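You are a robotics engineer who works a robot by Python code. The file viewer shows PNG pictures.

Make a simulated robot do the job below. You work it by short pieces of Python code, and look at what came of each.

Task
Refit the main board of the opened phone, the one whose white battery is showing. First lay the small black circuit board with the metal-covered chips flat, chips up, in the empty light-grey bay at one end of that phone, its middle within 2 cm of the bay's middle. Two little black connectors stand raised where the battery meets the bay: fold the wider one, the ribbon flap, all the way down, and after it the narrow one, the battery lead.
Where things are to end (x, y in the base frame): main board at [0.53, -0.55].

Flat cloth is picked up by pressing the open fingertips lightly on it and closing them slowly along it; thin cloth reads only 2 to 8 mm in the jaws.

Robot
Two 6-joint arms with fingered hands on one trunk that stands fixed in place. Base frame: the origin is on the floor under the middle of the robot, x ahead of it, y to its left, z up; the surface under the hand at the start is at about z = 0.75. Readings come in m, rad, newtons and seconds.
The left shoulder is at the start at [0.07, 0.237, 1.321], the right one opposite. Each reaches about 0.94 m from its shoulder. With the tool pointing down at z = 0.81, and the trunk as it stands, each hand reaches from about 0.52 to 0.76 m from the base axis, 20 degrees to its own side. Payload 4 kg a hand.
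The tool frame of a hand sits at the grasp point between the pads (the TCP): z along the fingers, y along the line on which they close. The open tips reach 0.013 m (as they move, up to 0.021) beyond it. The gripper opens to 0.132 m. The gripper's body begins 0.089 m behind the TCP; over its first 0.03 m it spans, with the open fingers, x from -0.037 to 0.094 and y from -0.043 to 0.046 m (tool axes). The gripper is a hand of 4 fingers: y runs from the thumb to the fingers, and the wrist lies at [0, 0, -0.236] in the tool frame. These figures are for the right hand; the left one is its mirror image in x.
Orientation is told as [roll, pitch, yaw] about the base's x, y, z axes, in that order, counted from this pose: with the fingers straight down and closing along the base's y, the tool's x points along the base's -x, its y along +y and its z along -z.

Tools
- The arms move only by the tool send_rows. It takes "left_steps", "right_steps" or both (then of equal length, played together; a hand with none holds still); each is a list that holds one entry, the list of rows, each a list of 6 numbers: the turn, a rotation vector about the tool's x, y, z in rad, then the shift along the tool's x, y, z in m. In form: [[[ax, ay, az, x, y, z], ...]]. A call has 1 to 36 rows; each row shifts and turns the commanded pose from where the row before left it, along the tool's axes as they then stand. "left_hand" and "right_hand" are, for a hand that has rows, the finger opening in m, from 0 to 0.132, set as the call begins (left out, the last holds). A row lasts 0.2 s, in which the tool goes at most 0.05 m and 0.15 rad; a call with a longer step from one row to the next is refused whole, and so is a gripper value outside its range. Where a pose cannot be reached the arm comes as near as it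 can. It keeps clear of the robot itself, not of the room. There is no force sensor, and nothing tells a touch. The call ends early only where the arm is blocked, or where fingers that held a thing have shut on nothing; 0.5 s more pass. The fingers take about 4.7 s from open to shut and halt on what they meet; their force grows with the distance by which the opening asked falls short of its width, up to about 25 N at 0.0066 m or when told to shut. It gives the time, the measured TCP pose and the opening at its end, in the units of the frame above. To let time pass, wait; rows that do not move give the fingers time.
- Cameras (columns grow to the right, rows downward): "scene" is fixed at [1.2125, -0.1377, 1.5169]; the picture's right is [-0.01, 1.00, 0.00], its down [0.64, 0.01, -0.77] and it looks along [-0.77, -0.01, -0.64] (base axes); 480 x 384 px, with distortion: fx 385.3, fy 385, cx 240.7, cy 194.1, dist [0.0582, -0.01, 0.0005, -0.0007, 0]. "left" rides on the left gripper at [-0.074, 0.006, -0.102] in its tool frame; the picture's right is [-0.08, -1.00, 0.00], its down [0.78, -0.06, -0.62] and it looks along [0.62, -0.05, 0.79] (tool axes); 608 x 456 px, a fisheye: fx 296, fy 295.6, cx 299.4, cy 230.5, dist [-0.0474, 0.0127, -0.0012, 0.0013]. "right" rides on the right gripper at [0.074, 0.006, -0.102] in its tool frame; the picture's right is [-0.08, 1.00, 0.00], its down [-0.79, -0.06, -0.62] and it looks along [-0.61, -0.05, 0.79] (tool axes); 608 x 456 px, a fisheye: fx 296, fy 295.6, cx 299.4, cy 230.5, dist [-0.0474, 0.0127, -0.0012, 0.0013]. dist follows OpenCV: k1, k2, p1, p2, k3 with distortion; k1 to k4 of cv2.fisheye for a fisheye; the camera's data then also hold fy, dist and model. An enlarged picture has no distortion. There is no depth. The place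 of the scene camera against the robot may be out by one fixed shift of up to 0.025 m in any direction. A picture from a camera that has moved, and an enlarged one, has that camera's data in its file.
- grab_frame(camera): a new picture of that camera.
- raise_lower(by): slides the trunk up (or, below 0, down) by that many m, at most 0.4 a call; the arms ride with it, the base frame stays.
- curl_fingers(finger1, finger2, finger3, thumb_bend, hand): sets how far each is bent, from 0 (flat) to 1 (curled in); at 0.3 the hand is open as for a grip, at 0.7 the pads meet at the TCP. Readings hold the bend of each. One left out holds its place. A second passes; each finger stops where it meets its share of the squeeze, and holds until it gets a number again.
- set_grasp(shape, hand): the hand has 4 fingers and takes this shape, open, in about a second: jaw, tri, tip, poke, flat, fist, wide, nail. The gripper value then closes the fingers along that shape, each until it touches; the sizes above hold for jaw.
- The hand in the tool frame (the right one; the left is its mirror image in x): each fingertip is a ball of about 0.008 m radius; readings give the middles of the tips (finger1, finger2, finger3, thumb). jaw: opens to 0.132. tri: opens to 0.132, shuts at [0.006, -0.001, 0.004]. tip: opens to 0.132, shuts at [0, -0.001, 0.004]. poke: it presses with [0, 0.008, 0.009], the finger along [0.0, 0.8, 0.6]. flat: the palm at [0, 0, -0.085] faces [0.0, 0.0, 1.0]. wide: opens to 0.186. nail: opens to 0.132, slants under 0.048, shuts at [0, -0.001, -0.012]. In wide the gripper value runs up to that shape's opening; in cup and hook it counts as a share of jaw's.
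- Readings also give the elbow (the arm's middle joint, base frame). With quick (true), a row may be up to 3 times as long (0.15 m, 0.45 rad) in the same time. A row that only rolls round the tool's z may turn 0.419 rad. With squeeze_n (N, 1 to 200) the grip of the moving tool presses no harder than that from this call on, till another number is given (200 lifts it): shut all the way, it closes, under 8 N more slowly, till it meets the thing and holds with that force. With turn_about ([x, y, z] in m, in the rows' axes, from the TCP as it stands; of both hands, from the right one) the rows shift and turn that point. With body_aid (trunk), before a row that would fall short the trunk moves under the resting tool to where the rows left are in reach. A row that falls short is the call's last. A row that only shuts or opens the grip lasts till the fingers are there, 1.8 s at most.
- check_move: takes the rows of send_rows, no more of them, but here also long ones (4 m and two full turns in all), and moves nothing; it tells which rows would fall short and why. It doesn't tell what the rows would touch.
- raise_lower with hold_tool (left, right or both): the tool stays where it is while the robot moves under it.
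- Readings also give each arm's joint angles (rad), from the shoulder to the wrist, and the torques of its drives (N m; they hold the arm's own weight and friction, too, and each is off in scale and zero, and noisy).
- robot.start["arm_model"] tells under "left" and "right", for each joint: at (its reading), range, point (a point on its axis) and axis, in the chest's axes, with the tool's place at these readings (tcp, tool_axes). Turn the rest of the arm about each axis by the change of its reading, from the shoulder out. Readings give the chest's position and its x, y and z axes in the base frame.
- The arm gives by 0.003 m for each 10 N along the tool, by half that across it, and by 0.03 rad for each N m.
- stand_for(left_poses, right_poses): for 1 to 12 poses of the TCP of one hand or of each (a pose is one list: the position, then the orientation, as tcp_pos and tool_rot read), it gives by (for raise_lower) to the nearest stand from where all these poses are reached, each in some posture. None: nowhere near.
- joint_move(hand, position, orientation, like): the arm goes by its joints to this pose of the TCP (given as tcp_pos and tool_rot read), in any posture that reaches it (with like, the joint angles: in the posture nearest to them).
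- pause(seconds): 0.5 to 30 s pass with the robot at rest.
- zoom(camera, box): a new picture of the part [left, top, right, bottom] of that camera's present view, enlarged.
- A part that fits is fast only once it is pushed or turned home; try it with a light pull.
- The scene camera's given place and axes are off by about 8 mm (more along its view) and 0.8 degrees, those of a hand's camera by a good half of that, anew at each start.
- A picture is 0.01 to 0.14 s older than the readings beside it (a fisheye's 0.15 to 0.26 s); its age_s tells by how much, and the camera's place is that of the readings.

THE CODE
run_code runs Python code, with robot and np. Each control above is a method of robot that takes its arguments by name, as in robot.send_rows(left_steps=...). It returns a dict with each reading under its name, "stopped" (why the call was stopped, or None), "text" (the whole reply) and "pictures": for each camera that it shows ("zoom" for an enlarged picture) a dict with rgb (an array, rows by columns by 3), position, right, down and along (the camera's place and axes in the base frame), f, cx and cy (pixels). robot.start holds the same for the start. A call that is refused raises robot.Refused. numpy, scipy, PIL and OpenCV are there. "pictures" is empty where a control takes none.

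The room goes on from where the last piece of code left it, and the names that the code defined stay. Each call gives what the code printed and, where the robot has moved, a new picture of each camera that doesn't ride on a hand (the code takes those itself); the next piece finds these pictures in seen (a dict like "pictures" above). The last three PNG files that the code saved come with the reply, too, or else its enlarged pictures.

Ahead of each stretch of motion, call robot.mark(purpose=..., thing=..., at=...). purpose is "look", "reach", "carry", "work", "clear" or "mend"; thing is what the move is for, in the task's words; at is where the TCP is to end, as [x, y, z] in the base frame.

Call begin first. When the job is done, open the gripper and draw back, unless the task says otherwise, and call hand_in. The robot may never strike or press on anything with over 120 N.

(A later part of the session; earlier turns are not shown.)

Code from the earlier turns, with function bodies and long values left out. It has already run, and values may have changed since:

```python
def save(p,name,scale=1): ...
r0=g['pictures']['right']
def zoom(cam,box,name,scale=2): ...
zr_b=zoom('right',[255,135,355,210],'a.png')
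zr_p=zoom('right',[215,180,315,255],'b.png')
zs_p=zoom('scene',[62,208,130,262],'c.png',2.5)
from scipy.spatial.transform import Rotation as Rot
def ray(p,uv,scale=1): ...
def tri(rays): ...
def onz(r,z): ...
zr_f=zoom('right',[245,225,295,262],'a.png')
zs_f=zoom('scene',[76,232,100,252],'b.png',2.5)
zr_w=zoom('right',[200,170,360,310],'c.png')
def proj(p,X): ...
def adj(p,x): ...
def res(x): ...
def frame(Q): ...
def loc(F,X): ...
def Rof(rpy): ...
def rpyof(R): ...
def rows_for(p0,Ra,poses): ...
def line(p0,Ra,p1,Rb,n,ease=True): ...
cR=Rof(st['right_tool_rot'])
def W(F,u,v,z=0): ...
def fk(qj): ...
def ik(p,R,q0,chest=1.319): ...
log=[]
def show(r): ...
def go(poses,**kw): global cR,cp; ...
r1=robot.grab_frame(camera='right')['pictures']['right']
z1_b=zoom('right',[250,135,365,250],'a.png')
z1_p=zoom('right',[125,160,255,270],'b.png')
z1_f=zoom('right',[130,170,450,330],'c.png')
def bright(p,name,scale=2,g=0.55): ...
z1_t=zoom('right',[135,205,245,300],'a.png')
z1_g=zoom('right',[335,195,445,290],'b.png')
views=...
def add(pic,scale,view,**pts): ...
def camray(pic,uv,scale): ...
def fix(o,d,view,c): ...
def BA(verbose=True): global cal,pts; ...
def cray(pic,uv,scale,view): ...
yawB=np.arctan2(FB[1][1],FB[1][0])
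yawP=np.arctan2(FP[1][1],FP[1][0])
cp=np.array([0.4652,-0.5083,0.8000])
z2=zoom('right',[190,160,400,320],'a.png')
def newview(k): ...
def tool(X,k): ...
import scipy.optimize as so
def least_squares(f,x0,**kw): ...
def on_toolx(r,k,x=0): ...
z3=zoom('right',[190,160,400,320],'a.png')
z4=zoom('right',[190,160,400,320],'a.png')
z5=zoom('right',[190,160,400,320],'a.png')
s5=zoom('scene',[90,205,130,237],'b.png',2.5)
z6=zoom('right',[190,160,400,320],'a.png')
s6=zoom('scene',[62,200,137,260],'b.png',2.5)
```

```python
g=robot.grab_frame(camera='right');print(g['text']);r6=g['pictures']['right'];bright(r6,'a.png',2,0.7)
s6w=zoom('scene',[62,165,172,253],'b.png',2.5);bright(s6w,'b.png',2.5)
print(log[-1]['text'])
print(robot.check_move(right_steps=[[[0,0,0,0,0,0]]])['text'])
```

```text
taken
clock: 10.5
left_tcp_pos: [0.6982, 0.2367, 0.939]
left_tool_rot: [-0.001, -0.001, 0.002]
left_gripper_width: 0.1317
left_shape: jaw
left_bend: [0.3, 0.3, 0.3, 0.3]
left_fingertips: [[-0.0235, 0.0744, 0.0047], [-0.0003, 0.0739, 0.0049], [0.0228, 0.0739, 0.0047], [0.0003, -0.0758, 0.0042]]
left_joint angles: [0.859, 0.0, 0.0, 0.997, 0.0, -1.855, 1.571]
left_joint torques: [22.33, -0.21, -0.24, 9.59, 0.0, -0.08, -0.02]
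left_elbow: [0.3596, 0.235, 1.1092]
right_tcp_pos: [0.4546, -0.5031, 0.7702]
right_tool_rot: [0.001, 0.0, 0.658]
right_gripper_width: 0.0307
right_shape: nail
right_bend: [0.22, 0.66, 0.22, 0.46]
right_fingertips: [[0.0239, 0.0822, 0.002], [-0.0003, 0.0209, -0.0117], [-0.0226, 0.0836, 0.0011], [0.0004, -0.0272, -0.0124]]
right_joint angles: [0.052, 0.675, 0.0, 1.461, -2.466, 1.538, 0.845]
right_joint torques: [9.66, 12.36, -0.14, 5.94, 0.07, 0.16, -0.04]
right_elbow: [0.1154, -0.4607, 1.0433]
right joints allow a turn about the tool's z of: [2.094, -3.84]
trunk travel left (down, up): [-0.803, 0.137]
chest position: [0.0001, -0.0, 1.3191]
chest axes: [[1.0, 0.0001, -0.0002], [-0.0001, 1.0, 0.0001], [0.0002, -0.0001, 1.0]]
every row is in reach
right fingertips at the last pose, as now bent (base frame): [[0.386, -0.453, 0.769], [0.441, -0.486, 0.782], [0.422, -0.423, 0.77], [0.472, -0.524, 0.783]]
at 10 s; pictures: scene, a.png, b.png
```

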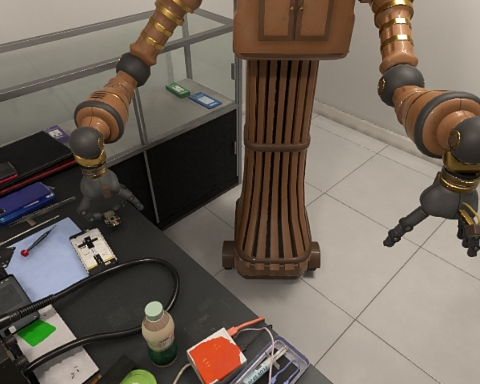

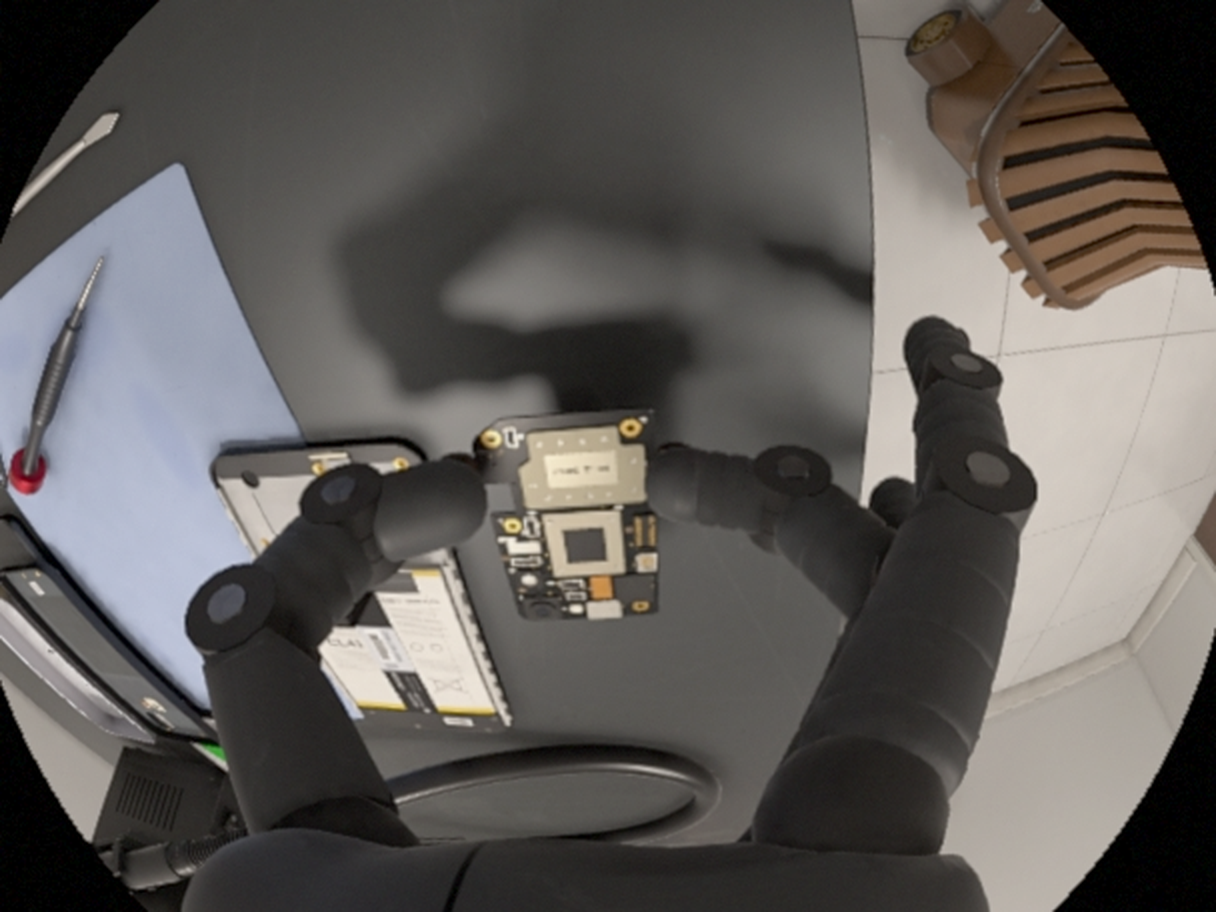

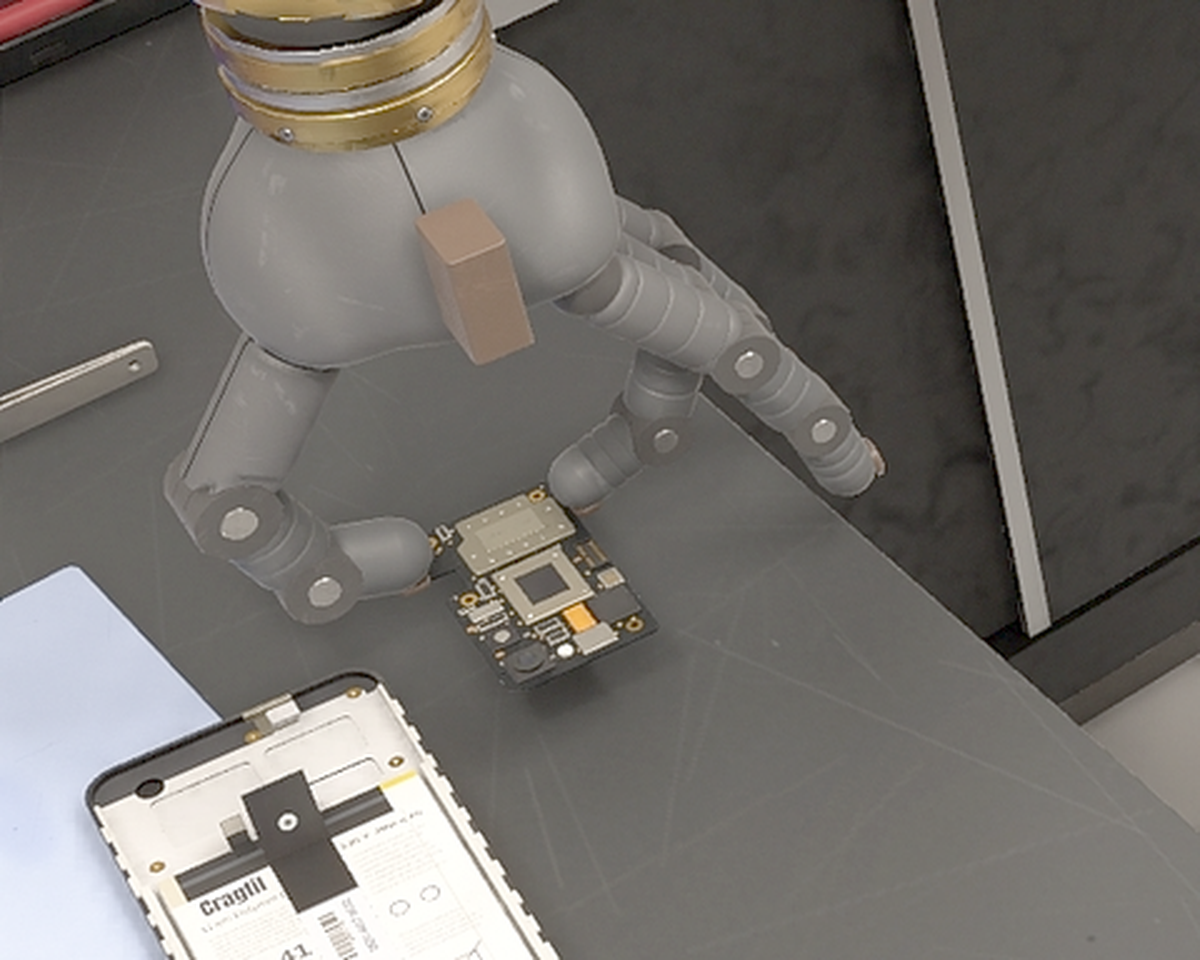

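```python
BA(False);print(cal['h'],cal['v'])
H=np.array([pts['H%d'%i] for i in(1,2,3,4)]);P=np.array([pts['P%d'%i] for i in(1,2,3,4)])
FB=frame(H);FP=frame(P)
for n,a,b,c in [('blk1',(452,455),(742,428),(445,389)),('blk2',(486,484),(754,485),(456,409)),('blk3',(442,521),(674,492),(412,427)),('blk4',(408,491),(654,433),(402,404)),('bar1',(352,511),(571,416),(363,411)),('bar2',(433,441),(728,404),(438,377)),('railL',(175,791),(113,575),(121,567)),('railR',(650,391),(1026,506),(591,360))]:
    X,e=tri([cray(zr_p,a,2,0),cray(z1_p,b,2,1),cray(zs_p,c,2.5,'S')]);print(n,loc(FP,X),np.array(e)*1000)
flap={}
for n,a,b in [('rhR',(720,478),(722,490)),('rtL',(520,692),(396,349)),('rtR',(650,600),(620,247)),('ltL',(397,537),(315,451)),('ltR',(440,500),(390,416)),('lhR',(490,497),(435,512)),('lhL',(445,530),(362,549)),('Y1',(853,233),(1024,246)),('K1',(862,374),(954,395)),('K2',(335,630),(150,648)),('B1',(888,616),(835,671)),('B2',(761,707),(612,777))]:
    X,e=tri([cray(zr_f,a,2,0),cray(zs_f,b,2.5,'S')]);flap[n]=loc(FP,X);print(n,flap[n])
for c in [(300,420),(800,378),(80,490),(108,490),(1050,540),(1085,680),(1016,508),(1090,835)]:
    print('rim',c,loc(FP,onz(cray(z1_p,c,2,1),FP[0][2]+0.003)))
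# right-handed local models (u, -v, z) in m
def rh(l): return np.array([l[0],-l[1],l[2]])/1000
PM={n:rh(loc(FP,pts[n])) for n in pts if n[0] in'PCE'};PM.update({n:rh(flap[n]) for n in('Y1','K1','K2','B1','B2')})
BM={n:rh(loc(FB,pts[n])) for n in pts if n[0] in'HS'}
def fitpose(M,ob,x0,planar=False):
    def T(x):
        if planar: return np.array([x[0],x[1],x0[2]]),Rot.from_euler('z',x[5]).as_matrix()
        return x[:3],Rot.from_euler('xyz',x[3:]).as_matrix()
    rs=[(n,cray(pic,uv,sc,vw),pic['f']*sc) for pic,sc,vw,d in ob for n,uv in d.items()]
    def f(x):
        t,R=T(x);r=[]
        for n,(o,d),k in rs:
            w=t+R@M[n]-o;r.append(np.cross(w/np.linalg.norm(w),d)*k)
        return np.r_[np.concatenate(r),(x-x0)*1e-2]
    s=so.least_squares(f,np.array(x0,float),method='lm');t,R=T(s.x)
    print('fit',t,np.degrees(Rot.from_matrix(R).as_euler('xyz')),'rms px',np.sqrt(2*s.cost/len(rs)));return t,R
newview(6)
xP=np.r_[FP[0],0,0,yawP]
TP=fitpose(PM,[(s6,2.5,'S',dict(P1=(578,559),P2=(515,458),P3=(367,522),P4=(227,713),C1=(582,772),C2=(627,751),E1=(821,937)))],xP,True)
TP2=fitpose(PM,[(z6,2,6,dict(P2=(88,558),C1=(115,1084),C2=(175,1082)))],xP,True)
print(FP[0],np.degrees(yawP))
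ob6=[(z6,2,6,dict(H1=(721,462),H2=(349,489),H3=(406,724),H4=(751,944),S1=(672,704),S2=(511,715),S3=(535,846),S4=(685,836))),(s6,2.5,'S',dict(H1=(784,168),H3=(684,321),H4=(928,357)))]
TB=fitpose(BM,ob6,np.r_[FB[0]+[0,0,.023],0,0,yawB])
for n in('H1','H2','H3','H4'):print(n,tool(TB[0]+TB[1]@BM[n],6))
```

```text
[ 0.0068  0.004  -0.003  -0.0105  0.0034 -0.0048] {0: array([ 0.    ,  0.0001, -0.0002, -0.0001,  0.0002,  0.0002]), 1: array([ 0.    , -0.0002,  0.0002,  0.0004, -0.0001, -0.0001]), 2: array([ 0.0003, -0.0004,  0.0004, -0.0003, -0.    , -0.0001]), 3: array([-0.0004,  0.0005, -0.0005,  0.0001,  0.    ,  0.    ])}
blk1 [13.5986 33.34    1.7649] [0.1416 0.2247 0.12  ]
blk2 [13.9493 28.5226  1.5798] [0.111  0.1149 0.0543]
blk3 [20.4238 28.5778  1.6752] [0.1355 0.256  0.2859]
blk4 [19.9672 33.675   2.1404] [0.2371 0.1386 0.2656]
bar1 [25.46   35.7973  2.3574] [0.0672 0.0835 0.0319]
bar2 [13.5902 35.8106  2.3573] [0.066  0.0767 0.1329]
railL [65.6611 25.466   2.742 ] [0.1534 0.2664 0.381 ]
railR [-6.2983 25.2863  2.3733] [0.263  0.148  0.1247]
rhR [ 22.5863 -19.1336   4.2834]
rtL [ 37.632  -13.6256  23.1276]
rtR [ 22.9515 -13.8049  23.4821]
ltL [43.2621 -3.6971  8.3799]
ltR [38.1257 -3.5063  8.2012]
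lhR [38.2567 -8.453   3.2332]
lhL [43.3918 -8.4525  3.0847]
Y1 [-1.8771 -9.3298  3.6181]
K1 [  7.1022 -19.6258   3.7288]
K2 [57.5836 -9.2456  3.704 ]
B1 [ 22.7452 -38.8927   4.2243]
B2 [ 37.6367 -38.9239   4.1358]
rim (300, 420) [44.9819 37.6041  3.    ]
rim (800, 378) [ 7.3345 37.7958  3.    ]
rim (80, 490) [63.9358 33.2483  3.    ]
rim (108, 490) [61.8505 33.0637  3.    ]
rim (1050, 540) [-7.767  22.3994  3.    ]
rim (1085, 680) [-7.6509  8.9842  3.    ]
rim (1016, 508) [-5.8207 25.4691  3.    ]
rim (1090, 835) [-4.6455 -7.2001  3.    ]
fit [ 0.5152 -0.5189  0.755 ] [  0.       0.     -53.1172] rms px 1.0120182695459894
fit [ 0.516  -0.5182  0.755 ] [  0.       0.     -53.1789] rms px 3.25728605921601
[ 0.5164 -0.5212  0.755 ] -51.92424553902235
fit [ 0.4393 -0.4995  0.7743] [ 0.2105  0.0172 38.3367] rms px 1.0095147356873715
H1 [ 9.9389 12.1948 -4.1289]
H2 [  9.6087 -17.0171  -4.055 ]
H3 [-16.0425 -16.73    -4.1342]
H4 [-49.3491  12.8523  -4.3622]
at 10 s; pictures: none, as the robot has not moved
```

```python
def truepose(k):
    p,R=views[k];e=cal['v'].get(k,np.zeros(6));return p+e[:3],Rot.from_rotvec(e[3:]).as_matrix()@R
p6,R6=truepose(6)
tb=R6.T@(TB[0]-p6);Rb=R6.T@TB[1]   # board in tool
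TPn=((TP[0]+TP2[0])/2,TP2[1])
def PW(u,v,z,T=None):
    T=T or TPn;return T[0]+T[1]@rh([u,v,z])
def tcp_for(tB,RB): R=RB@Rb.T;return tB-R@tb,R
ph,Rh=tcp_for(PW(0,3,24),TPn[1]);Rh=Rof([0,0,rpyof(Rh)[2]+0.003]);print(ph,rpyof(Rh))
ps=line(cp,cR,ph,Rh,16)+[(ph.copy(),Rh)]*3
zs_=[.778,.785,.791,.795,.797,.798,.798,.798,.798,.798,.798,.797,.796,.794,.791,.787,.782,.778,ph[2]]
ps=[(np.array([p[0],p[1],z]),R) for (p,R),z in zip(ps,zs_)]
print(robot.check_move(right_steps=[rows_for(cp,cR,ps)])['text'])
robot.mark(purpose='carry',thing='main board',at=[float(ph[0]),float(ph[1]),0.756])
r=go(ps);newview(7)
z7=zoom('right',[180,130,420,330],'a.png');bright(z7,'a.png',2,0.7)
s7=zoom('scene',[62,210,122,258],'b.png',2.5);bright(s7,'b.png',2.5)
r7=robot.grab_frame(camera='right')['pictures']['right'];bright(r7,'c.png',2,0.7)
```

```text
[ 0.5092 -0.5356  0.7749] [ 0.      0.     -0.9362]
every row is in reach
right fingertips at the last pose, as now bent (base frame): [[0.562, -0.468, 0.773], [0.527, -0.522, 0.786], [0.59, -0.505, 0.774], [0.488, -0.551, 0.787]]
stopped None
clock 14.6
right_tcp_pos [0.5098, -0.5357, 0.7743]
right_tool_rot [-0.006, -0.001, -0.935]
right_gripper_width 0.0307
right_bend [0.22, 0.66, 0.22, 0.46]
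right_fingertips [[0.0239, 0.0822, 0.002], [-0.0003, 0.0209, -0.0117], [-0.0226, 0.0836, 0.0011], [0.0004, -0.0272, -0.0124]]
right_joint angles [0.284, 0.618, 0.0, 1.189, -2.557, 1.541, 2.288]
right_joint torques [12.66, 12.14, 0.11, 6.24, 0.03, -0.11, -0.1]
chest position [0.0003, -0.0, 1.3191]
cmd [ 0.5092 -0.5356  0.7749] [ 0.      0.     -0.9362]
at 15 s; pictures: scene, a.png, b.png, c.png
```

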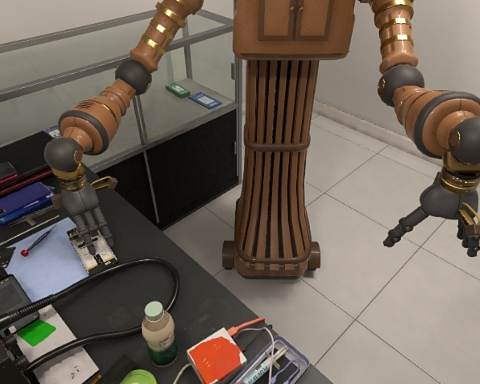

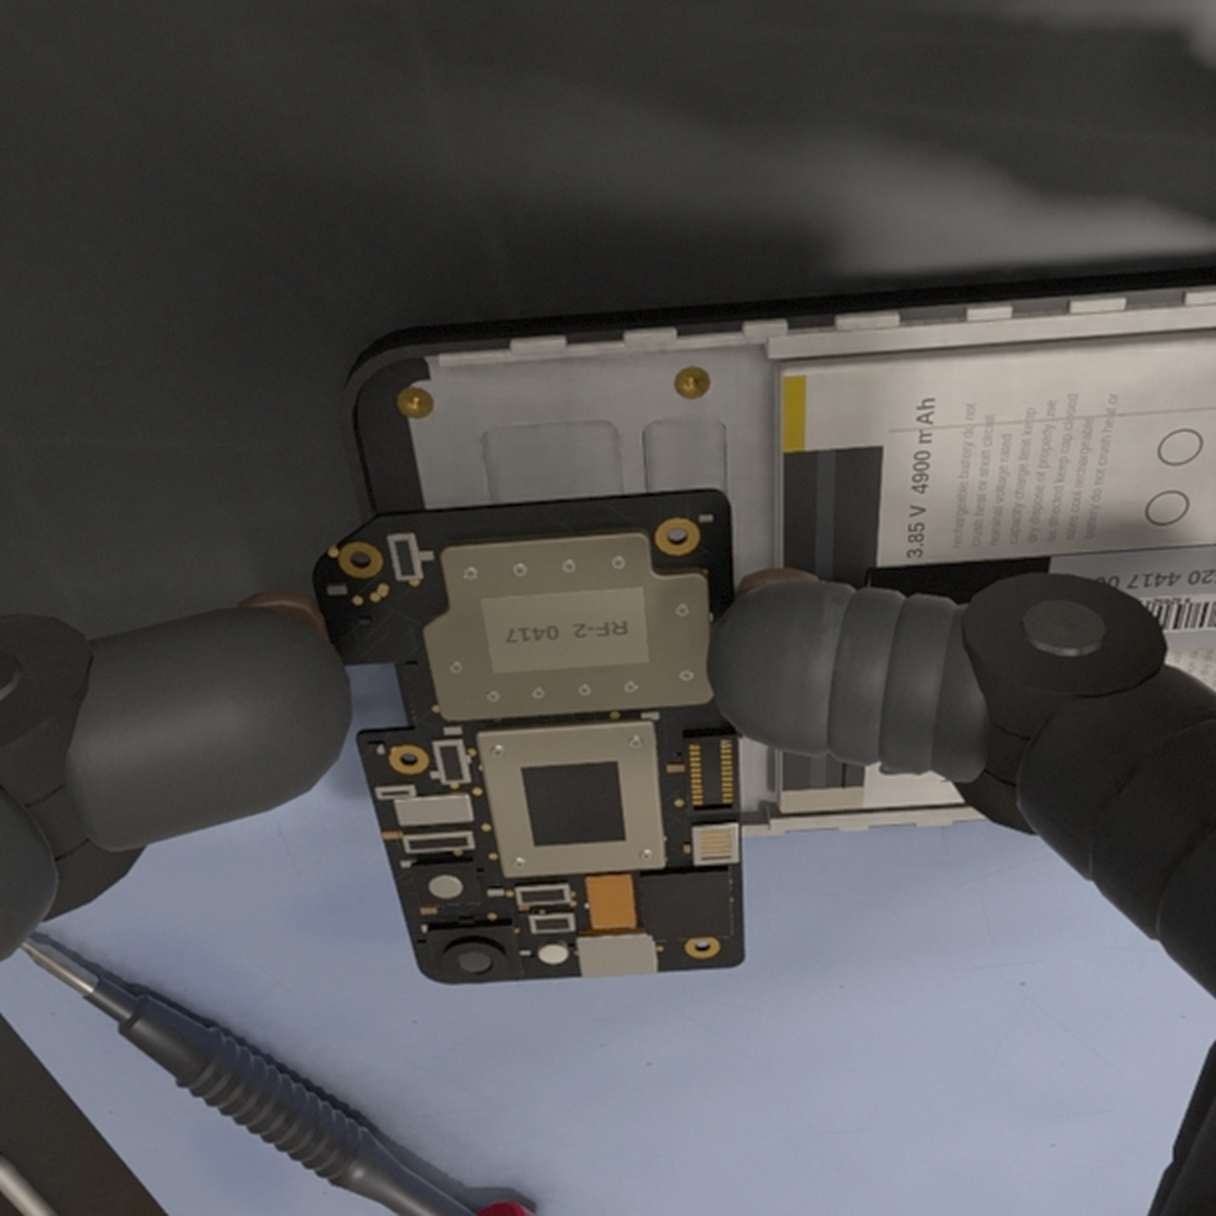

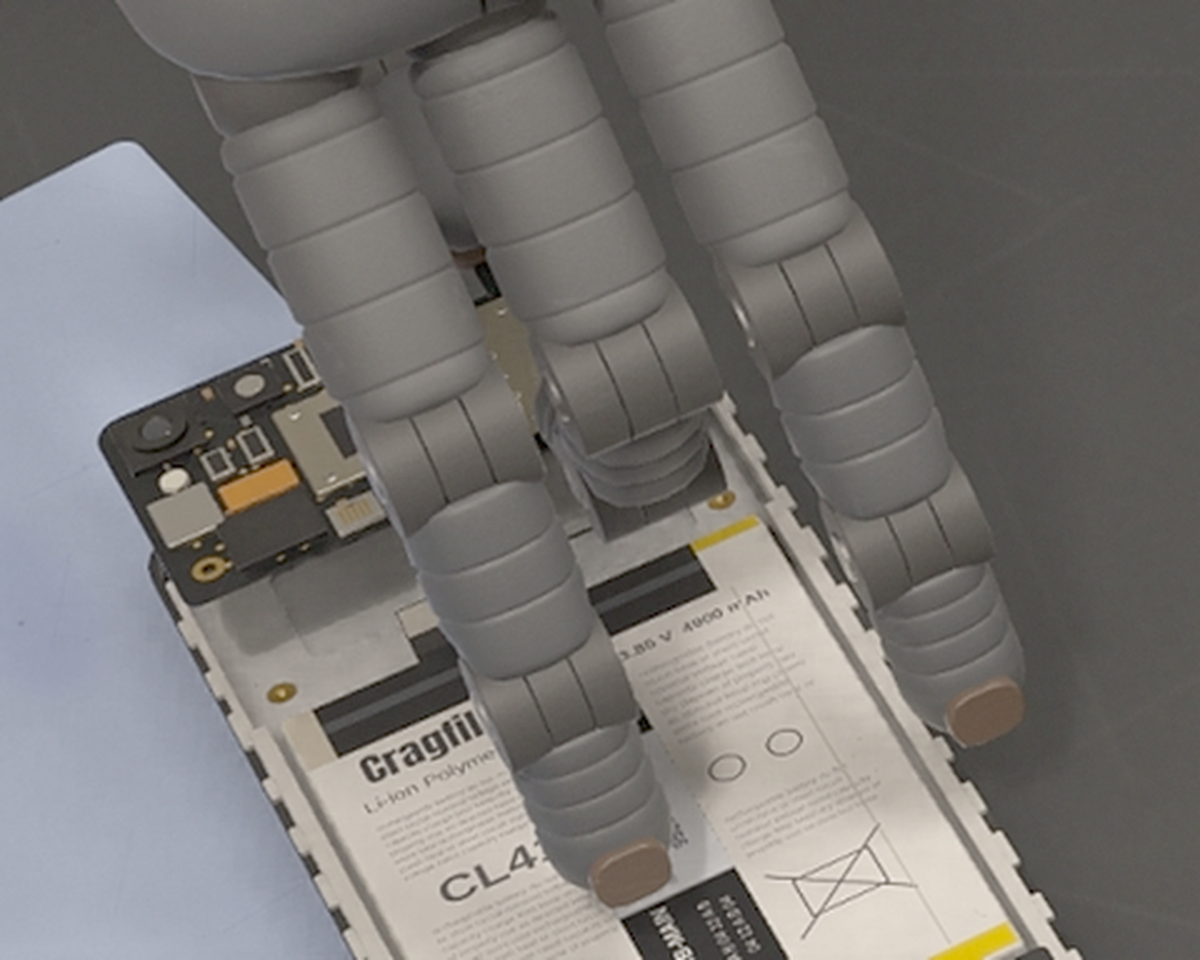

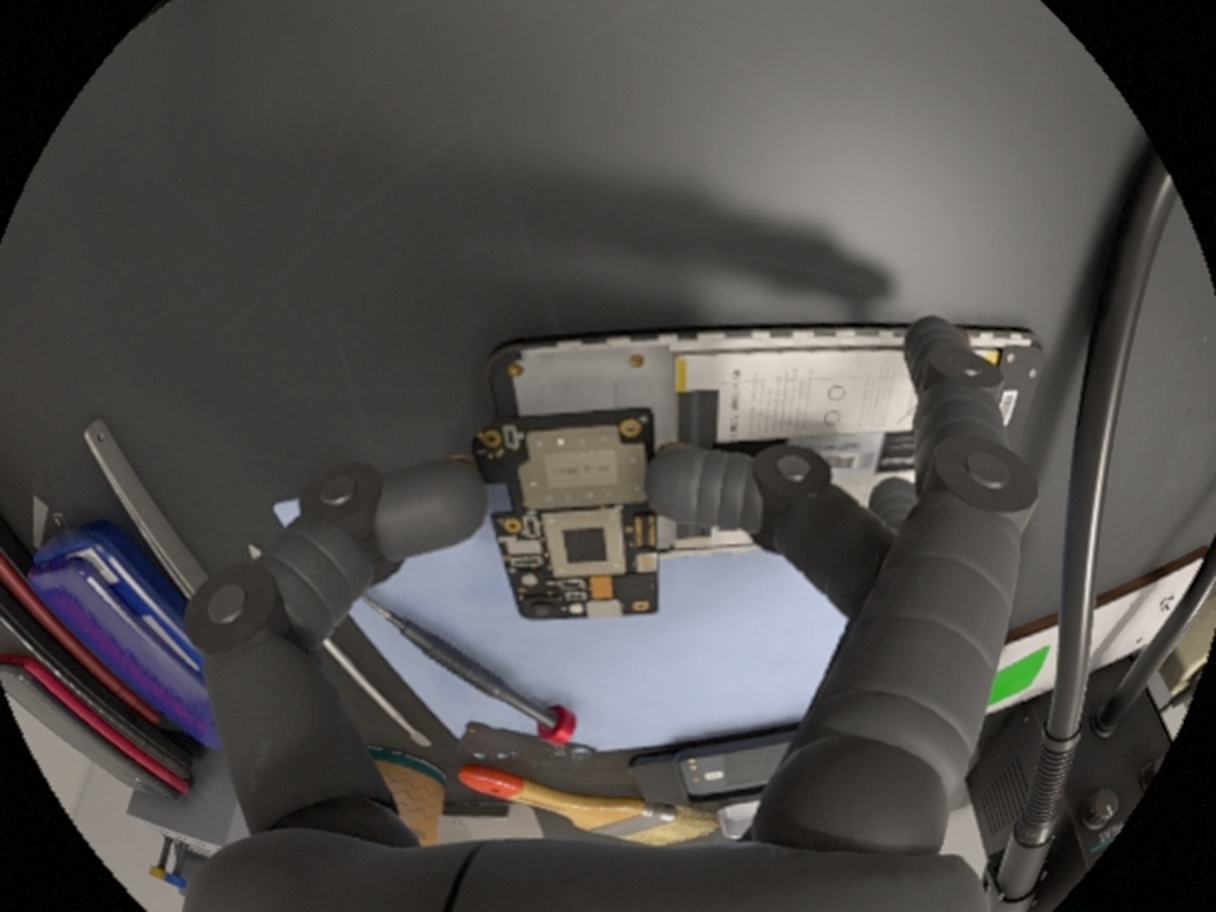

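```python
def joint(view,obP,obB,xP0,xB0,verbose=True):
    rs=[[(n,ray(pic,uv,sc),vw,pic['f']*sc) for pic,sc,vw,d in ob for n,uv in d.items()] for ob in(obP,obB)]
    def T(x): return (np.array([x[6],x[7],FP[0][2]]),Rot.from_euler('z',x[8]).as_matrix()),(x[9:12],Rot.from_euler('xyz',x[12:15]).as_matrix())
    def f(x):
        cal['v'][view]=x[:6];r=[x[:3]/0.0005,x[3:6]/0.002,(x[9:]-xB0)*1e-2]
        for (t,R),M,rr in zip(T(x),(PM,BM),rs):
            for n,(o,d),vw,k in rr:
                o,d=fix(o,d,vw,cal);w=t+R@M[n]-o;r.append(np.cross(w/np.linalg.norm(w),d)*k/1.2)
        return np.concatenate(r)
    s=so.least_squares(f,np.r_[np.zeros(6),xP0,xB0],method='lm');f(s.x);A,B=T(s.x)
    print('cost',s.cost,'view err',s.x[:6]);print('phone',A[0],np.degrees(s.x[8]))
    if obB:
        for n in('H1','H2','H3','H4'):
            l=A[1].T@(B[0]+B[1]@BM[n]-A[0])-BM[n];print(n,'offset du,dv,z mm',l*[1000,-1000,1000])
        print('rel rot deg',np.degrees(Rot.from_matrix(A[1].T@B[1]).as_euler('xyz')))
    return A,B
def xof(T): return np.r_[T[0],Rot.from_matrix(T[1]).as_euler('xyz')]
TPn,TB=joint(7,[(z7,2,7,dict(P1=(692,382),P2=(415,402),C1=(1166,507),C2=(1180,447),Y1=(784,377),K1=(883,446))),(s7,2.5,'S',dict(P4=(282,692),C1=(727,767),C2=(784,741))),(s6,2.5,'S',dict(P1=(578,559),P2=(515,458),P3=(367,522),P4=(227,713)))],
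 [(z7,2,7,dict(H1=(677,536),H2=(360,559),H3=(409,758),H4=(702,946),S1=(635,741),S2=(498,750),S3=(519,862),S4=(646,854))),(s7,2.5,'S',dict(H4=(209,568)))],xof(TPn)[[0,1,5]],xof((PW(0,3,24),TPn[1])))
for n in('H1','H2','H3','H4'):print(n,tool(TB[0]+TB[1]@BM[n],7))
print(truepose(7)[0],rpyof(truepose(7)[1]))
```

```text
cost 46.7264047554092 view err [-0.0003 -0.0042  0.0013  0.      0.0002 -0.0002]
phone [ 0.5153 -0.5186  0.755 ] -53.173510079765585
H1 offset du,dv,z mm [ 2.4883  2.7432 24.1379]
H2 offset du,dv,z mm [ 2.671   2.7425 24.1268]
H3 offset du,dv,z mm [ 2.6703  2.5821 23.9134]
H4 offset du,dv,z mm [ 2.4872  2.3723 23.6448]
rel rot deg [0.0217 0.4765 0.3585]
H1 [11.1699 14.5797 -3.652 ]
H2 [ 10.7736 -14.6309  -3.4659]
H3 [-14.8766 -14.2844  -3.319 ]
H4 [-48.1161  15.374   -3.3625]
[ 0.5095 -0.5399  0.7756] [-0.0061 -0.0009 -0.9352]
at 15 s; pictures: none, as the robot has not moved
```

```python
def now(k):
    g=robot.grab_frame(camera='right');show(g);newview(k);return g['pictures']['right']
r7=now(7)
def camtool(p,k):
    a,R=views[k];return R.T@(p['position']-a),R.T@p['along'],R.T@p['right']
for p,k in[(zr_b,0),(z1_b,1),(z2,2),(z3,3),(z6,6),(z7,7),(r7,7)]:print(k,*camtool(p,k))
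z7b=zoom('right',[180,130,420,330],'a.png');bright(z7b,'a.png',2,0.7)
s7b=zoom('scene',[62,210,122,258],'b.png',2.5);bright(s7b,'b.png',2.5)
print({k:v for k,v in z7.items() if k!='rgb'});print({k:v for k,v in z7b.items() if k!='rgb'})
```

```text
stopped None
clock None
right_tcp_pos None
right_tool_rot None
right_gripper_width None
right_bend None
right_fingertips None
right_joint angles None
right_joint torques None
chest position None
Traceback (most recent call last):
  File "code22", line 4, in <module>
    r7=now(7)
  File "code22", line 3, in now
    g=robot.grab_frame(camera='right');show(g);newview(k);return g['pictures']['right']
                                               ~~~~~~~^^^
  File "code12", line 2, in newview
    def newview(k): views[k]=(np.array(log[-1]['right_tcp_pos']),Rof(log[-1]['right_tool_rot']))
                                       ~~~~~~~^^^^^^^^^^^^^^^^^
KeyError: 'right_tcp_pos'
at 15 s; pictures: none, as the robot has not moved
```

```python
print(log.pop()['text'])
def camtool(p,k):
    a,R=views[k];return R.T@(p['position']-a),R.T@p['along'],R.T@p['right']
for p,k in[(zr_b,0),(z1_b,1),(z2,2),(z3,3),(z6,6),(z7,7),(r7,7)]:print(k,*camtool(p,k))
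z7b=zoom('right',[180,130,420,330],'a.png');bright(z7b,'a.png',2,0.7)
s7b=zoom('scene',[62,210,122,258],'b.png',2.5);bright(s7b,'b.png',2.5)
print({k:v for k,v in z7.items() if k!='rgb'});print({k:v for k,v in z7b.items() if k!='rgb'})
print(cal['h'])
for pic,uv,k in[(z6,(721,462),6),(z7,(677,536),7),(z6,(751,944),6),(z7,(702,946),7)]:
    print(views[k][1].T@ray(pic,uv,2)[1])
```

```text
taken
0 [ 0.0733  0.0057 -0.102 ] [-0.6142 -0.0488  0.7876] [-0.0786  0.9969  0.0005]
1 [ 0.072   0.006  -0.0996] [-0.6161 -0.0475  0.7863] [-0.0781  0.997  -0.001 ]
2 [ 0.0727  0.0061 -0.1006] [-0.6162 -0.0465  0.7863] [-0.0784  0.9969 -0.0025]
3 [ 0.0722  0.0046 -0.1018] [-0.6155 -0.0479  0.7868] [-0.0772  0.997   0.0003]
6 [ 0.0734  0.0057 -0.1019] [-0.6163 -0.0474  0.7861] [-0.0785  0.997  -0.0013]
7 [ 0.074   0.0079 -0.1012] [-0.6141 -0.0464  0.7878] [-0.077   0.9971 -0.0013]
7 [ 0.074   0.0079 -0.1012] [-0.6141 -0.0464  0.7878] [-0.077   0.9971 -0.0013]
{'position': array([ 0.4726, -0.471 ,  0.8754]), 'right': array([ 0.848 ,  0.5301, -0.0046]), 'down': array([ 0.4196, -0.6658,  0.6171]), 'along': array([ 0.324 , -0.5251, -0.7869]), 'f': 668.1, 'cx': 302.1, 'cy': 305.2, 'age_s': 0.217}
{'position': array([ 0.4726, -0.471 ,  0.8754]), 'right': array([ 0.848 ,  0.5301, -0.0046]), 'down': array([ 0.4196, -0.6658,  0.6171]), 'along': array([ 0.324 , -0.5251, -0.7869]), 'f': 668.1, 'cx': 302.1, 'cy': 305.2, 'age_s': 0.217}
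[ 0.0068  0.004  -0.003  -0.0105  0.0034 -0.0048]
[-0.5751  0.0098  0.818 ]
[-0.5725  0.011   0.8198]
[-0.7922  0.0094  0.6102]
[-0.7902  0.0104  0.6127]
at 15 s; pictures: a.png, b.png
```

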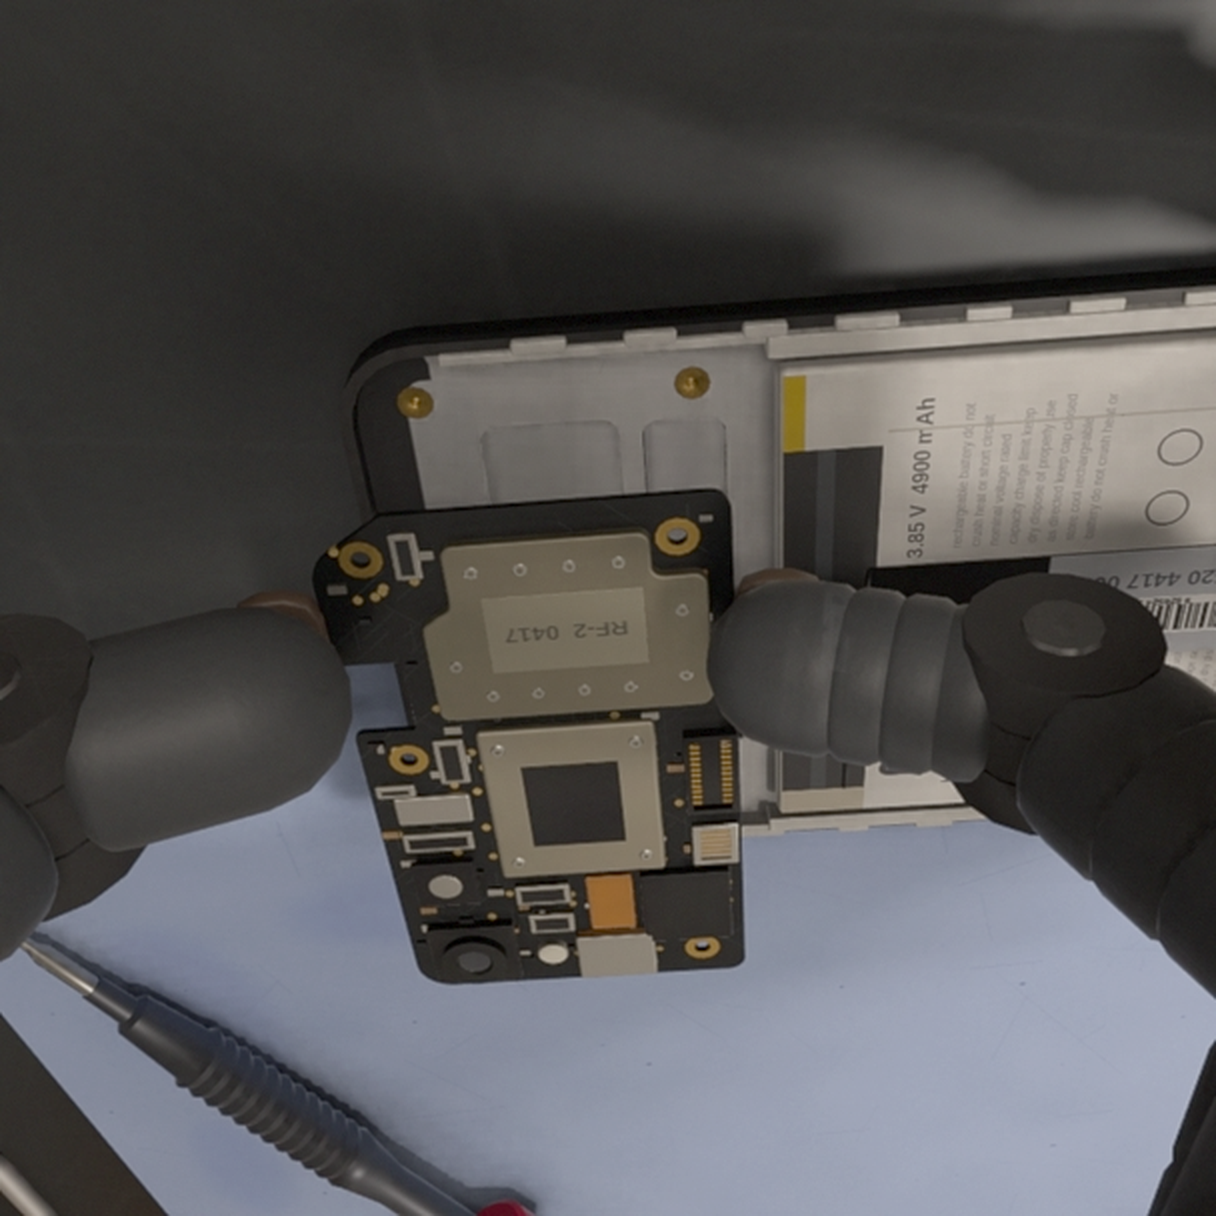

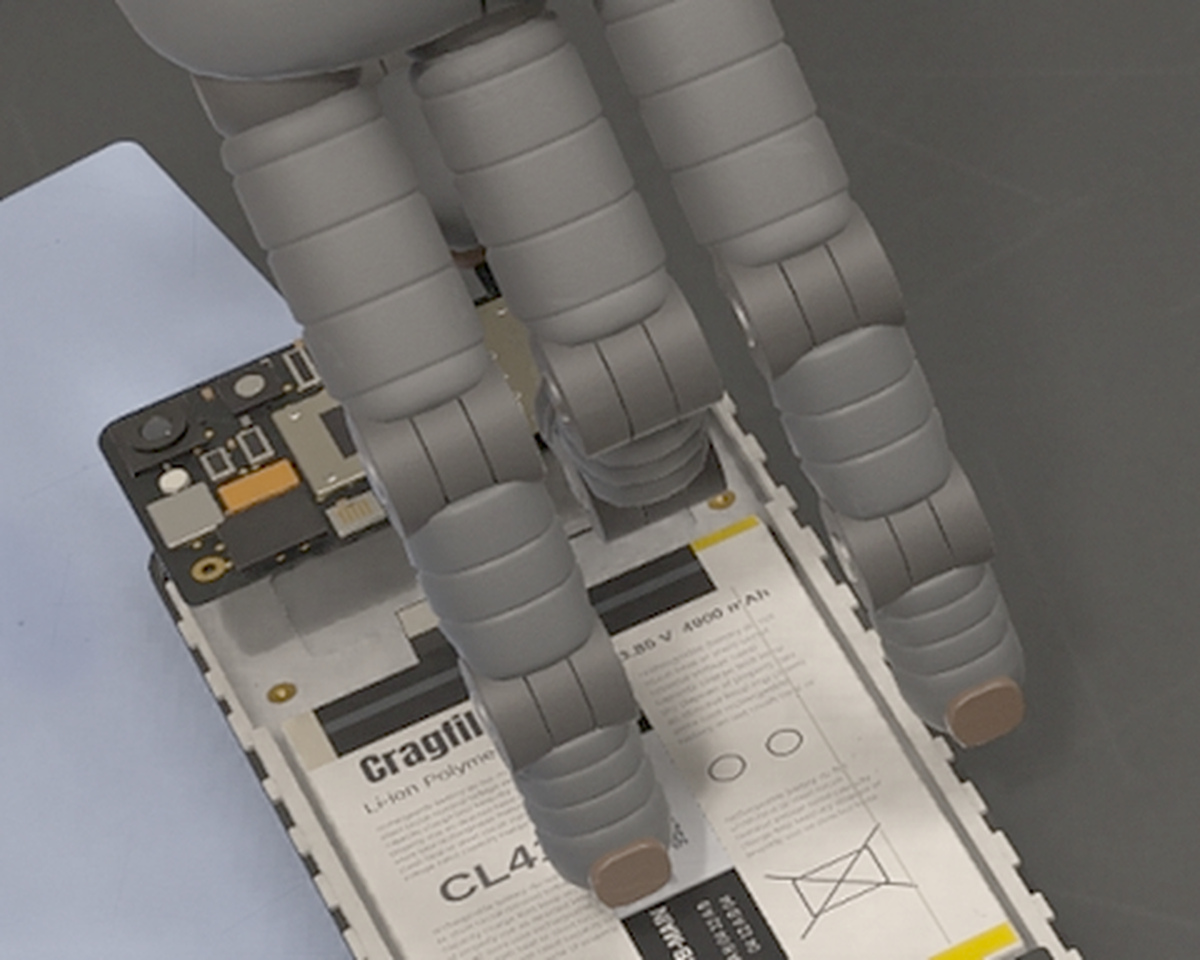

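```python
cm=[camtool(p,k) for p,k in[(zr_b,0),(z1_b,1),(z2,2),(z3,3),(z6,6),(z7,7)]]
mpos=np.mean([c[0] for c in cm],0);mal=np.mean([c[1] for c in cm],0);mal/=np.linalg.norm(mal)
mri=np.mean([c[2] for c in cm],0);mri-=mal*(mri@mal);mri/=np.linalg.norm(mri);mdo=np.cross(mal,mri)
def rigid(p,k):
    a,R=views[k];p['position']=a+R@mpos;p['along']=R@mal;p['right']=R@mri;p['down']=R@mdo;return p
for p in(zr_b,zr_p,zr_f,zr_w,r0):rigid(p,0)
for p in(z1_b,z1_p,z1_f,z1_t,z1_g,r1):rigid(p,1)
rigid(z2,2);rigid(z3,3);rigid(z6,6);rigid(r6,6);rigid(z7,7);rigid(r7,7)
add(z7,2,7,nP1=(692,382),nP2=(415,402),nC1=(1166,507),nC2=(1180,447),nY1=(784,377),nK1=(883,446))
add(z6,2,6,nP2=(88,558),nC1=(115,1084),nC2=(175,1082),nY1=(192,856),nK1=(135,921))
add(s6,2.5,'S',nP1=(578,559),nP2=(515,458),nC1=(582,772),nC2=(627,751))
add(s7,2.5,'S',nC1=(727,767),nC2=(784,741),nY1=(754,515),nK1=(718,590))
add(z6,2,6,gH1=(721,462),gH3=(406,724),gH4=(751,944));add(s6,2.5,'S',gH1=(784,168),gH3=(684,321),gH4=(928,357))
add(z7,2,7,hH4=(702,946));add(s7,2.5,'S',hH4=(209,568))
BA()
H=np.array([pts['H%d'%i] for i in(1,2,3,4)]);P=np.array([pts['P%d'%i] for i in(1,2,3,4)])
FB=frame(H);FP=frame(P)
for n,a,b in [('rhR',(720,478),(722,490)),('rtL',(520,692),(396,349)),('rtR',(650,600),(620,247)),('ltL',(397,537),(315,451)),('ltR',(440,500),(390,416)),('lhR',(490,497),(435,512)),('lhL',(445,530),(362,549)),('Y1',(853,233),(1024,246)),('K1',(862,374),(954,395)),('K2',(335,630),(150,648)),('B1',(888,616),(835,671)),('B2',(761,707),(612,777))]:
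    X,e=tri([cray(zr_f,a,2,0),cray(zs_f,b,2.5,'S')]);flap[n]=loc(FP,X)
print(flap)
PM={n:rh(loc(FP,pts[n])) for n in pts if n[0] in'PCE'};PM.update({n:rh(flap[n]) for n in('Y1','K1','K2','B1','B2')})
BM={n:rh(loc(FB,pts[n])) for n in pts if n[0] in'HS'};print(PM,BM)
obP7=[(z7,2,7,dict(P1=(692,382),P2=(415,402),C1=(1166,507),C2=(1180,447),Y1=(784,377),K1=(883,446))),(s7,2.5,'S',dict(P4=(282,692),C1=(727,767),C2=(784,741))),(s6,2.5,'S',dict(P1=(578,559),P2=(515,458),P3=(367,522),P4=(227,713)))]
obB7=[(z7,2,7,dict(H1=(677,536),H2=(360,559),H3=(409,758),H4=(702,946),S1=(635,741),S2=(498,750),S3=(519,862),S4=(646,854))),(s7,2.5,'S',dict(H4=(209,568)))]
TPn,TB=joint(7,obP7,obB7,xof(TPn)[[0,1,5]],xof(TB))
for n in('H1','H2','H3','H4'):print(n,tool(TB[0]+TB[1]@BM[n],7))
print(truepose(7)[0],rpyof(truepose(7)[1]))
```

```text
cost 33.490843730364645 390
{'h': array([ 0.0049,  0.004 , -0.0016, -0.011 ,  0.0085, -0.0046]), 's': array([ 0.0197,  0.0061, -0.007 ,  0.0019, -0.0055,  0.0012]), 'rad': array([0.0079, 0.0093]), 'v': {0: array([-0.0004, -0.0001, -0.0001, -0.0006,  0.0005,  0.0006]), 1: array([ 0.0001,  0.0006, -0.0009,  0.0008,  0.0003,  0.    ]), 2: array([-0.    ,  0.0003, -0.0002, -0.    , -0.0002, -0.0002]), 3: array([ 0.0004,  0.0001,  0.0004,  0.    , -0.0002,  0.0002]), 6: array([-0.0001, -0.0003,  0.0001, -0.0002,  0.0001, -0.0005]), 7: array([ 0.    , -0.0005,  0.0006,  0.    , -0.    , -0.    ])}, 't': {'f1': array([-0.0002, -0.0002,  0.0003]), 't1': array([-0.0001,  0.0001, -0.0003])}}
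sd h [0.0004 0.0004 0.0004 0.0022 0.0024 0.0038]
C1 [ 0.5663 -0.5028  0.7575] [0.0005 0.0005 0.0005]
C2 [ 0.5616 -0.4969  0.7574] [0.0005 0.0005 0.0005]
E1 [ 0.5989 -0.455   0.7576] [0.0007 0.0006 0.0007]
E2 [ 0.6106 -0.452   0.7575] [0.0008 0.0007 0.0007]
E3 [ 0.631  -0.4781  0.7573] [0.0008 0.0007 0.0007]
E4 [ 0.6339 -0.4999  0.7574] [0.0008 0.0007 0.0007]
E5 [ 0.6117 -0.4811  0.7577] [0.0007 0.0007 0.0007]
H1 [ 0.4386 -0.4977  0.7509] [0.0003 0.0003 0.0005]
H2 [ 0.4565 -0.5205  0.7508] [0.0003 0.0003 0.0005]
H3 [ 0.4766 -0.5048  0.7506] [0.0003 0.0003 0.0004]
H4 [ 0.4852 -0.4614  0.7506] [0.0004 0.0004 0.0005]
P1 [ 0.5159 -0.5204  0.7539] [0.0004 0.0004 0.0005]
P2 [ 0.4931 -0.5383  0.7541] [0.0004 0.0003 0.0005]
P3 [ 0.5089 -0.5584  0.7541] [0.0004 0.0004 0.0005]
P4 [ 0.5523 -0.5668  0.7539] [0.0005 0.0005 0.0006]
S1 [ 0.4609 -0.4872  0.7521] [0.0004 0.0003 0.0005]
S2 [ 0.4697 -0.4982  0.7519] [0.0004 0.0003 0.0005]
S3 [ 0.483  -0.4878  0.7519] [0.0004 0.0003 0.0005]
S4 [ 0.4745 -0.4767  0.7517] [0.0004 0.0004 0.0005]
T1 [ 0.4756 -0.641   0.755 ] [0.0068 0.0078 0.0127]
T2 [ 0.4405 -0.6534  0.745 ] [0.0021 0.0042 0.0064]
gH1 [ 0.4394 -0.4992  0.7735] [0.0004 0.0004 0.0005]
gH3 [ 0.4774 -0.5061  0.7731] [0.0004 0.0004 0.0005]
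gH4 [ 0.4856 -0.4627  0.773 ] [0.0005 0.0004 0.0005]
hH4 [ 0.5499 -0.5683  0.7774] [0.0005 0.0006 0.0005]
nC1 [ 0.5656 -0.5014  0.7577] [0.0005 0.0005 0.0005]
nC2 [ 0.5611 -0.4954  0.7578] [0.0005 0.0005 0.0005]
nK1 [ 0.5348 -0.5115  0.7578] [0.0004 0.0004 0.0005]
nP1 [ 0.5151 -0.5175  0.7541] [0.0004 0.0004 0.0006]
nP2 [ 0.4919 -0.5349  0.754 ] [0.0003 0.0004 0.0005]
nY1 [ 0.5213 -0.5106  0.7578] [0.0004 0.0004 0.0005]
{'rhR': array([ 22.4618, -19.0463,   4.1093]), 'rtL': array([ 37.4826, -13.643 ,  22.7743]), 'rtR': array([ 22.8977, -13.8179,  23.1643]), 'ltL': array([43.0043, -3.7039,  8.1966]), 'ltR': array([37.9003, -3.5114,  8.0352]), 'lhR': array([38.0154, -8.4159,  3.0841]), 'lhL': array([43.1165, -8.4167,  2.9222]), 'Y1': array([-1.8571, -9.2753,  3.5716]), 'K1': array([  7.0753, -19.5288,   3.5991]), 'K2': array([57.2191, -9.2139,  3.4918]), 'B1': array([ 22.6391, -38.7196,   3.9446]), 'B2': array([ 37.4348, -38.7546,   3.8168])}
{'C1': array([0.0173, 0.0505, 0.0035]), 'C2': array([0.0097, 0.0505, 0.0035]), 'E1': array([-0.0002,  0.1057,  0.0037]), 'E2': array([0.0047, 0.1167, 0.0036]), 'E3': array([0.0377, 0.1167, 0.0034]), 'E4': array([0.0567, 0.1055, 0.0035]), 'E5': array([0.0282, 0.0996, 0.0038]), 'P1': array([ 0., -0.,  0.]), 'P2': array([-0.0001, -0.029 ,  0.0002]), 'P3': array([ 0.0256, -0.029 ,  0.0002]), 'P4': array([0.059, 0.   , 0.   ]), 'Y1': array([-0.0019,  0.0093,  0.0036]), 'K1': array([0.0071, 0.0195, 0.0036]), 'K2': array([0.0572, 0.0092, 0.0035]), 'B1': array([0.0226, 0.0387, 0.0039]), 'B2': array([0.0374, 0.0388, 0.0038])} {'H1': array([ 0., -0.,  0.]), 'H2': array([ 0.    , -0.029 , -0.0001]), 'H3': array([ 0.0256, -0.029 , -0.0002]), 'H4': array([ 0.059 ,  0.    , -0.0003]), 'S1': array([ 0.024 , -0.0055,  0.0012]), 'S2': array([ 0.0241, -0.0195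,  0.001 ]), 'S3': array([ 0.041 , -0.0195,  0.0011]), 'S4': array([ 0.0412, -0.0055,  0.0009])}
cost 10.062268122367353 view err [-0.0003 -0.0006  0.0009  0.0006  0.0005  0.002 ]
phone [ 0.5148 -0.5178  0.7539] -53.223090223533845
H1 offset du,dv,z mm [ 2.4549  2.7319 24.1858]
H2 offset du,dv,z mm [ 2.6884  2.7308 24.2078]
H3 offset du,dv,z mm [ 2.6859  2.5249 24.0089]
H4 offset du,dv,z mm [ 2.4492  2.2559 23.7258]
rel rot deg [-0.0441  0.4466  0.4623]
H1 [ 9.1793 12.5479 -2.9784]
H2 [  8.7929 -16.4408  -2.7421]
H3 [-16.7286 -16.1479  -2.4032]
H4 [-49.829   13.269   -2.2582]
[ 0.5095 -0.5363  0.7752] [-0.0061 -0.0002 -0.933 ]
at 15 s; pictures: none, as the robot has not moved
```

```python
def board_target(du,dv,z,roll,pitch):
    # pose of the board in the world; z = height of its top at the pinch middle over the posts
    Rl=Rot.from_euler('xyz',np.radians([roll,pitch,0])).as_matrix();c=rh([9.5,14.5,0])
    tl=c+rh([du,dv,z])-Rl@c
    return TPn[0]+TPn[1]@tl,TPn[1]@Rl
def move_board(Tt,view):
    p,R=truepose(view);dR=Tt[1]@TB[1].T
    pn=Tt[0]+dR@(p-TB[0])
    return cp+(pn-p),dR@cR
pn,Rn=move_board(board_target(0,2.0,15.5,3.0,2.7),7);print(pn,rpyof(Rn))
print('spare bottoms',[(pn+Rn@np.array(t))[2]-0.008-FP[0][2] for t in log[-1]['right_fingertips']])
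r=go(line(cp,cR,pn,Rn,6),right_hand=0.025,squeeze_n=5);newview(8)
z8=rigid(zoom('right',[180,130,420,330],'a.png'),8);bright(z8,'a.png',2,0.7)
s8=zoom('scene',[62,210,122,258],'b.png',2.5);bright(s8,'b.png',2.5)
```

```text
[ 0.5083 -0.533   0.7664] [ 0.0525  0.0402 -0.9447]
spare bottoms [np.float64(0.007747050433812963), np.float64(0.01723151300654302), np.float64(0.006851848301034136), np.float64(0.015436032033978142)]
stopped None
clock 16.0
right_tcp_pos [0.5086, -0.5321, 0.7667]
right_tool_rot [0.05, 0.042, -0.941]
right_gripper_width 0.0306
right_bend [0.22, 0.66, 0.22, 0.46]
right_fingertips [[0.0239, 0.0822, 0.002], [-0.0003, 0.0209, -0.0117], [-0.0226, 0.0836, 0.0011], [0.0004, -0.0272, -0.0124]]
right_joint angles [0.281, 0.632, 0.0, 1.148, -2.473, 1.506, 2.265]
right_joint torques [12.61, 12.5, -0.03, 6.15, 0.24, -0.1, -0.11]
chest position [0.0003, -0.0, 1.3191]
cmd [ 0.5083 -0.533   0.7664] [ 0.0525  0.0402 -0.9447]
at 16 s; pictures: scene, a.png, b.png
```

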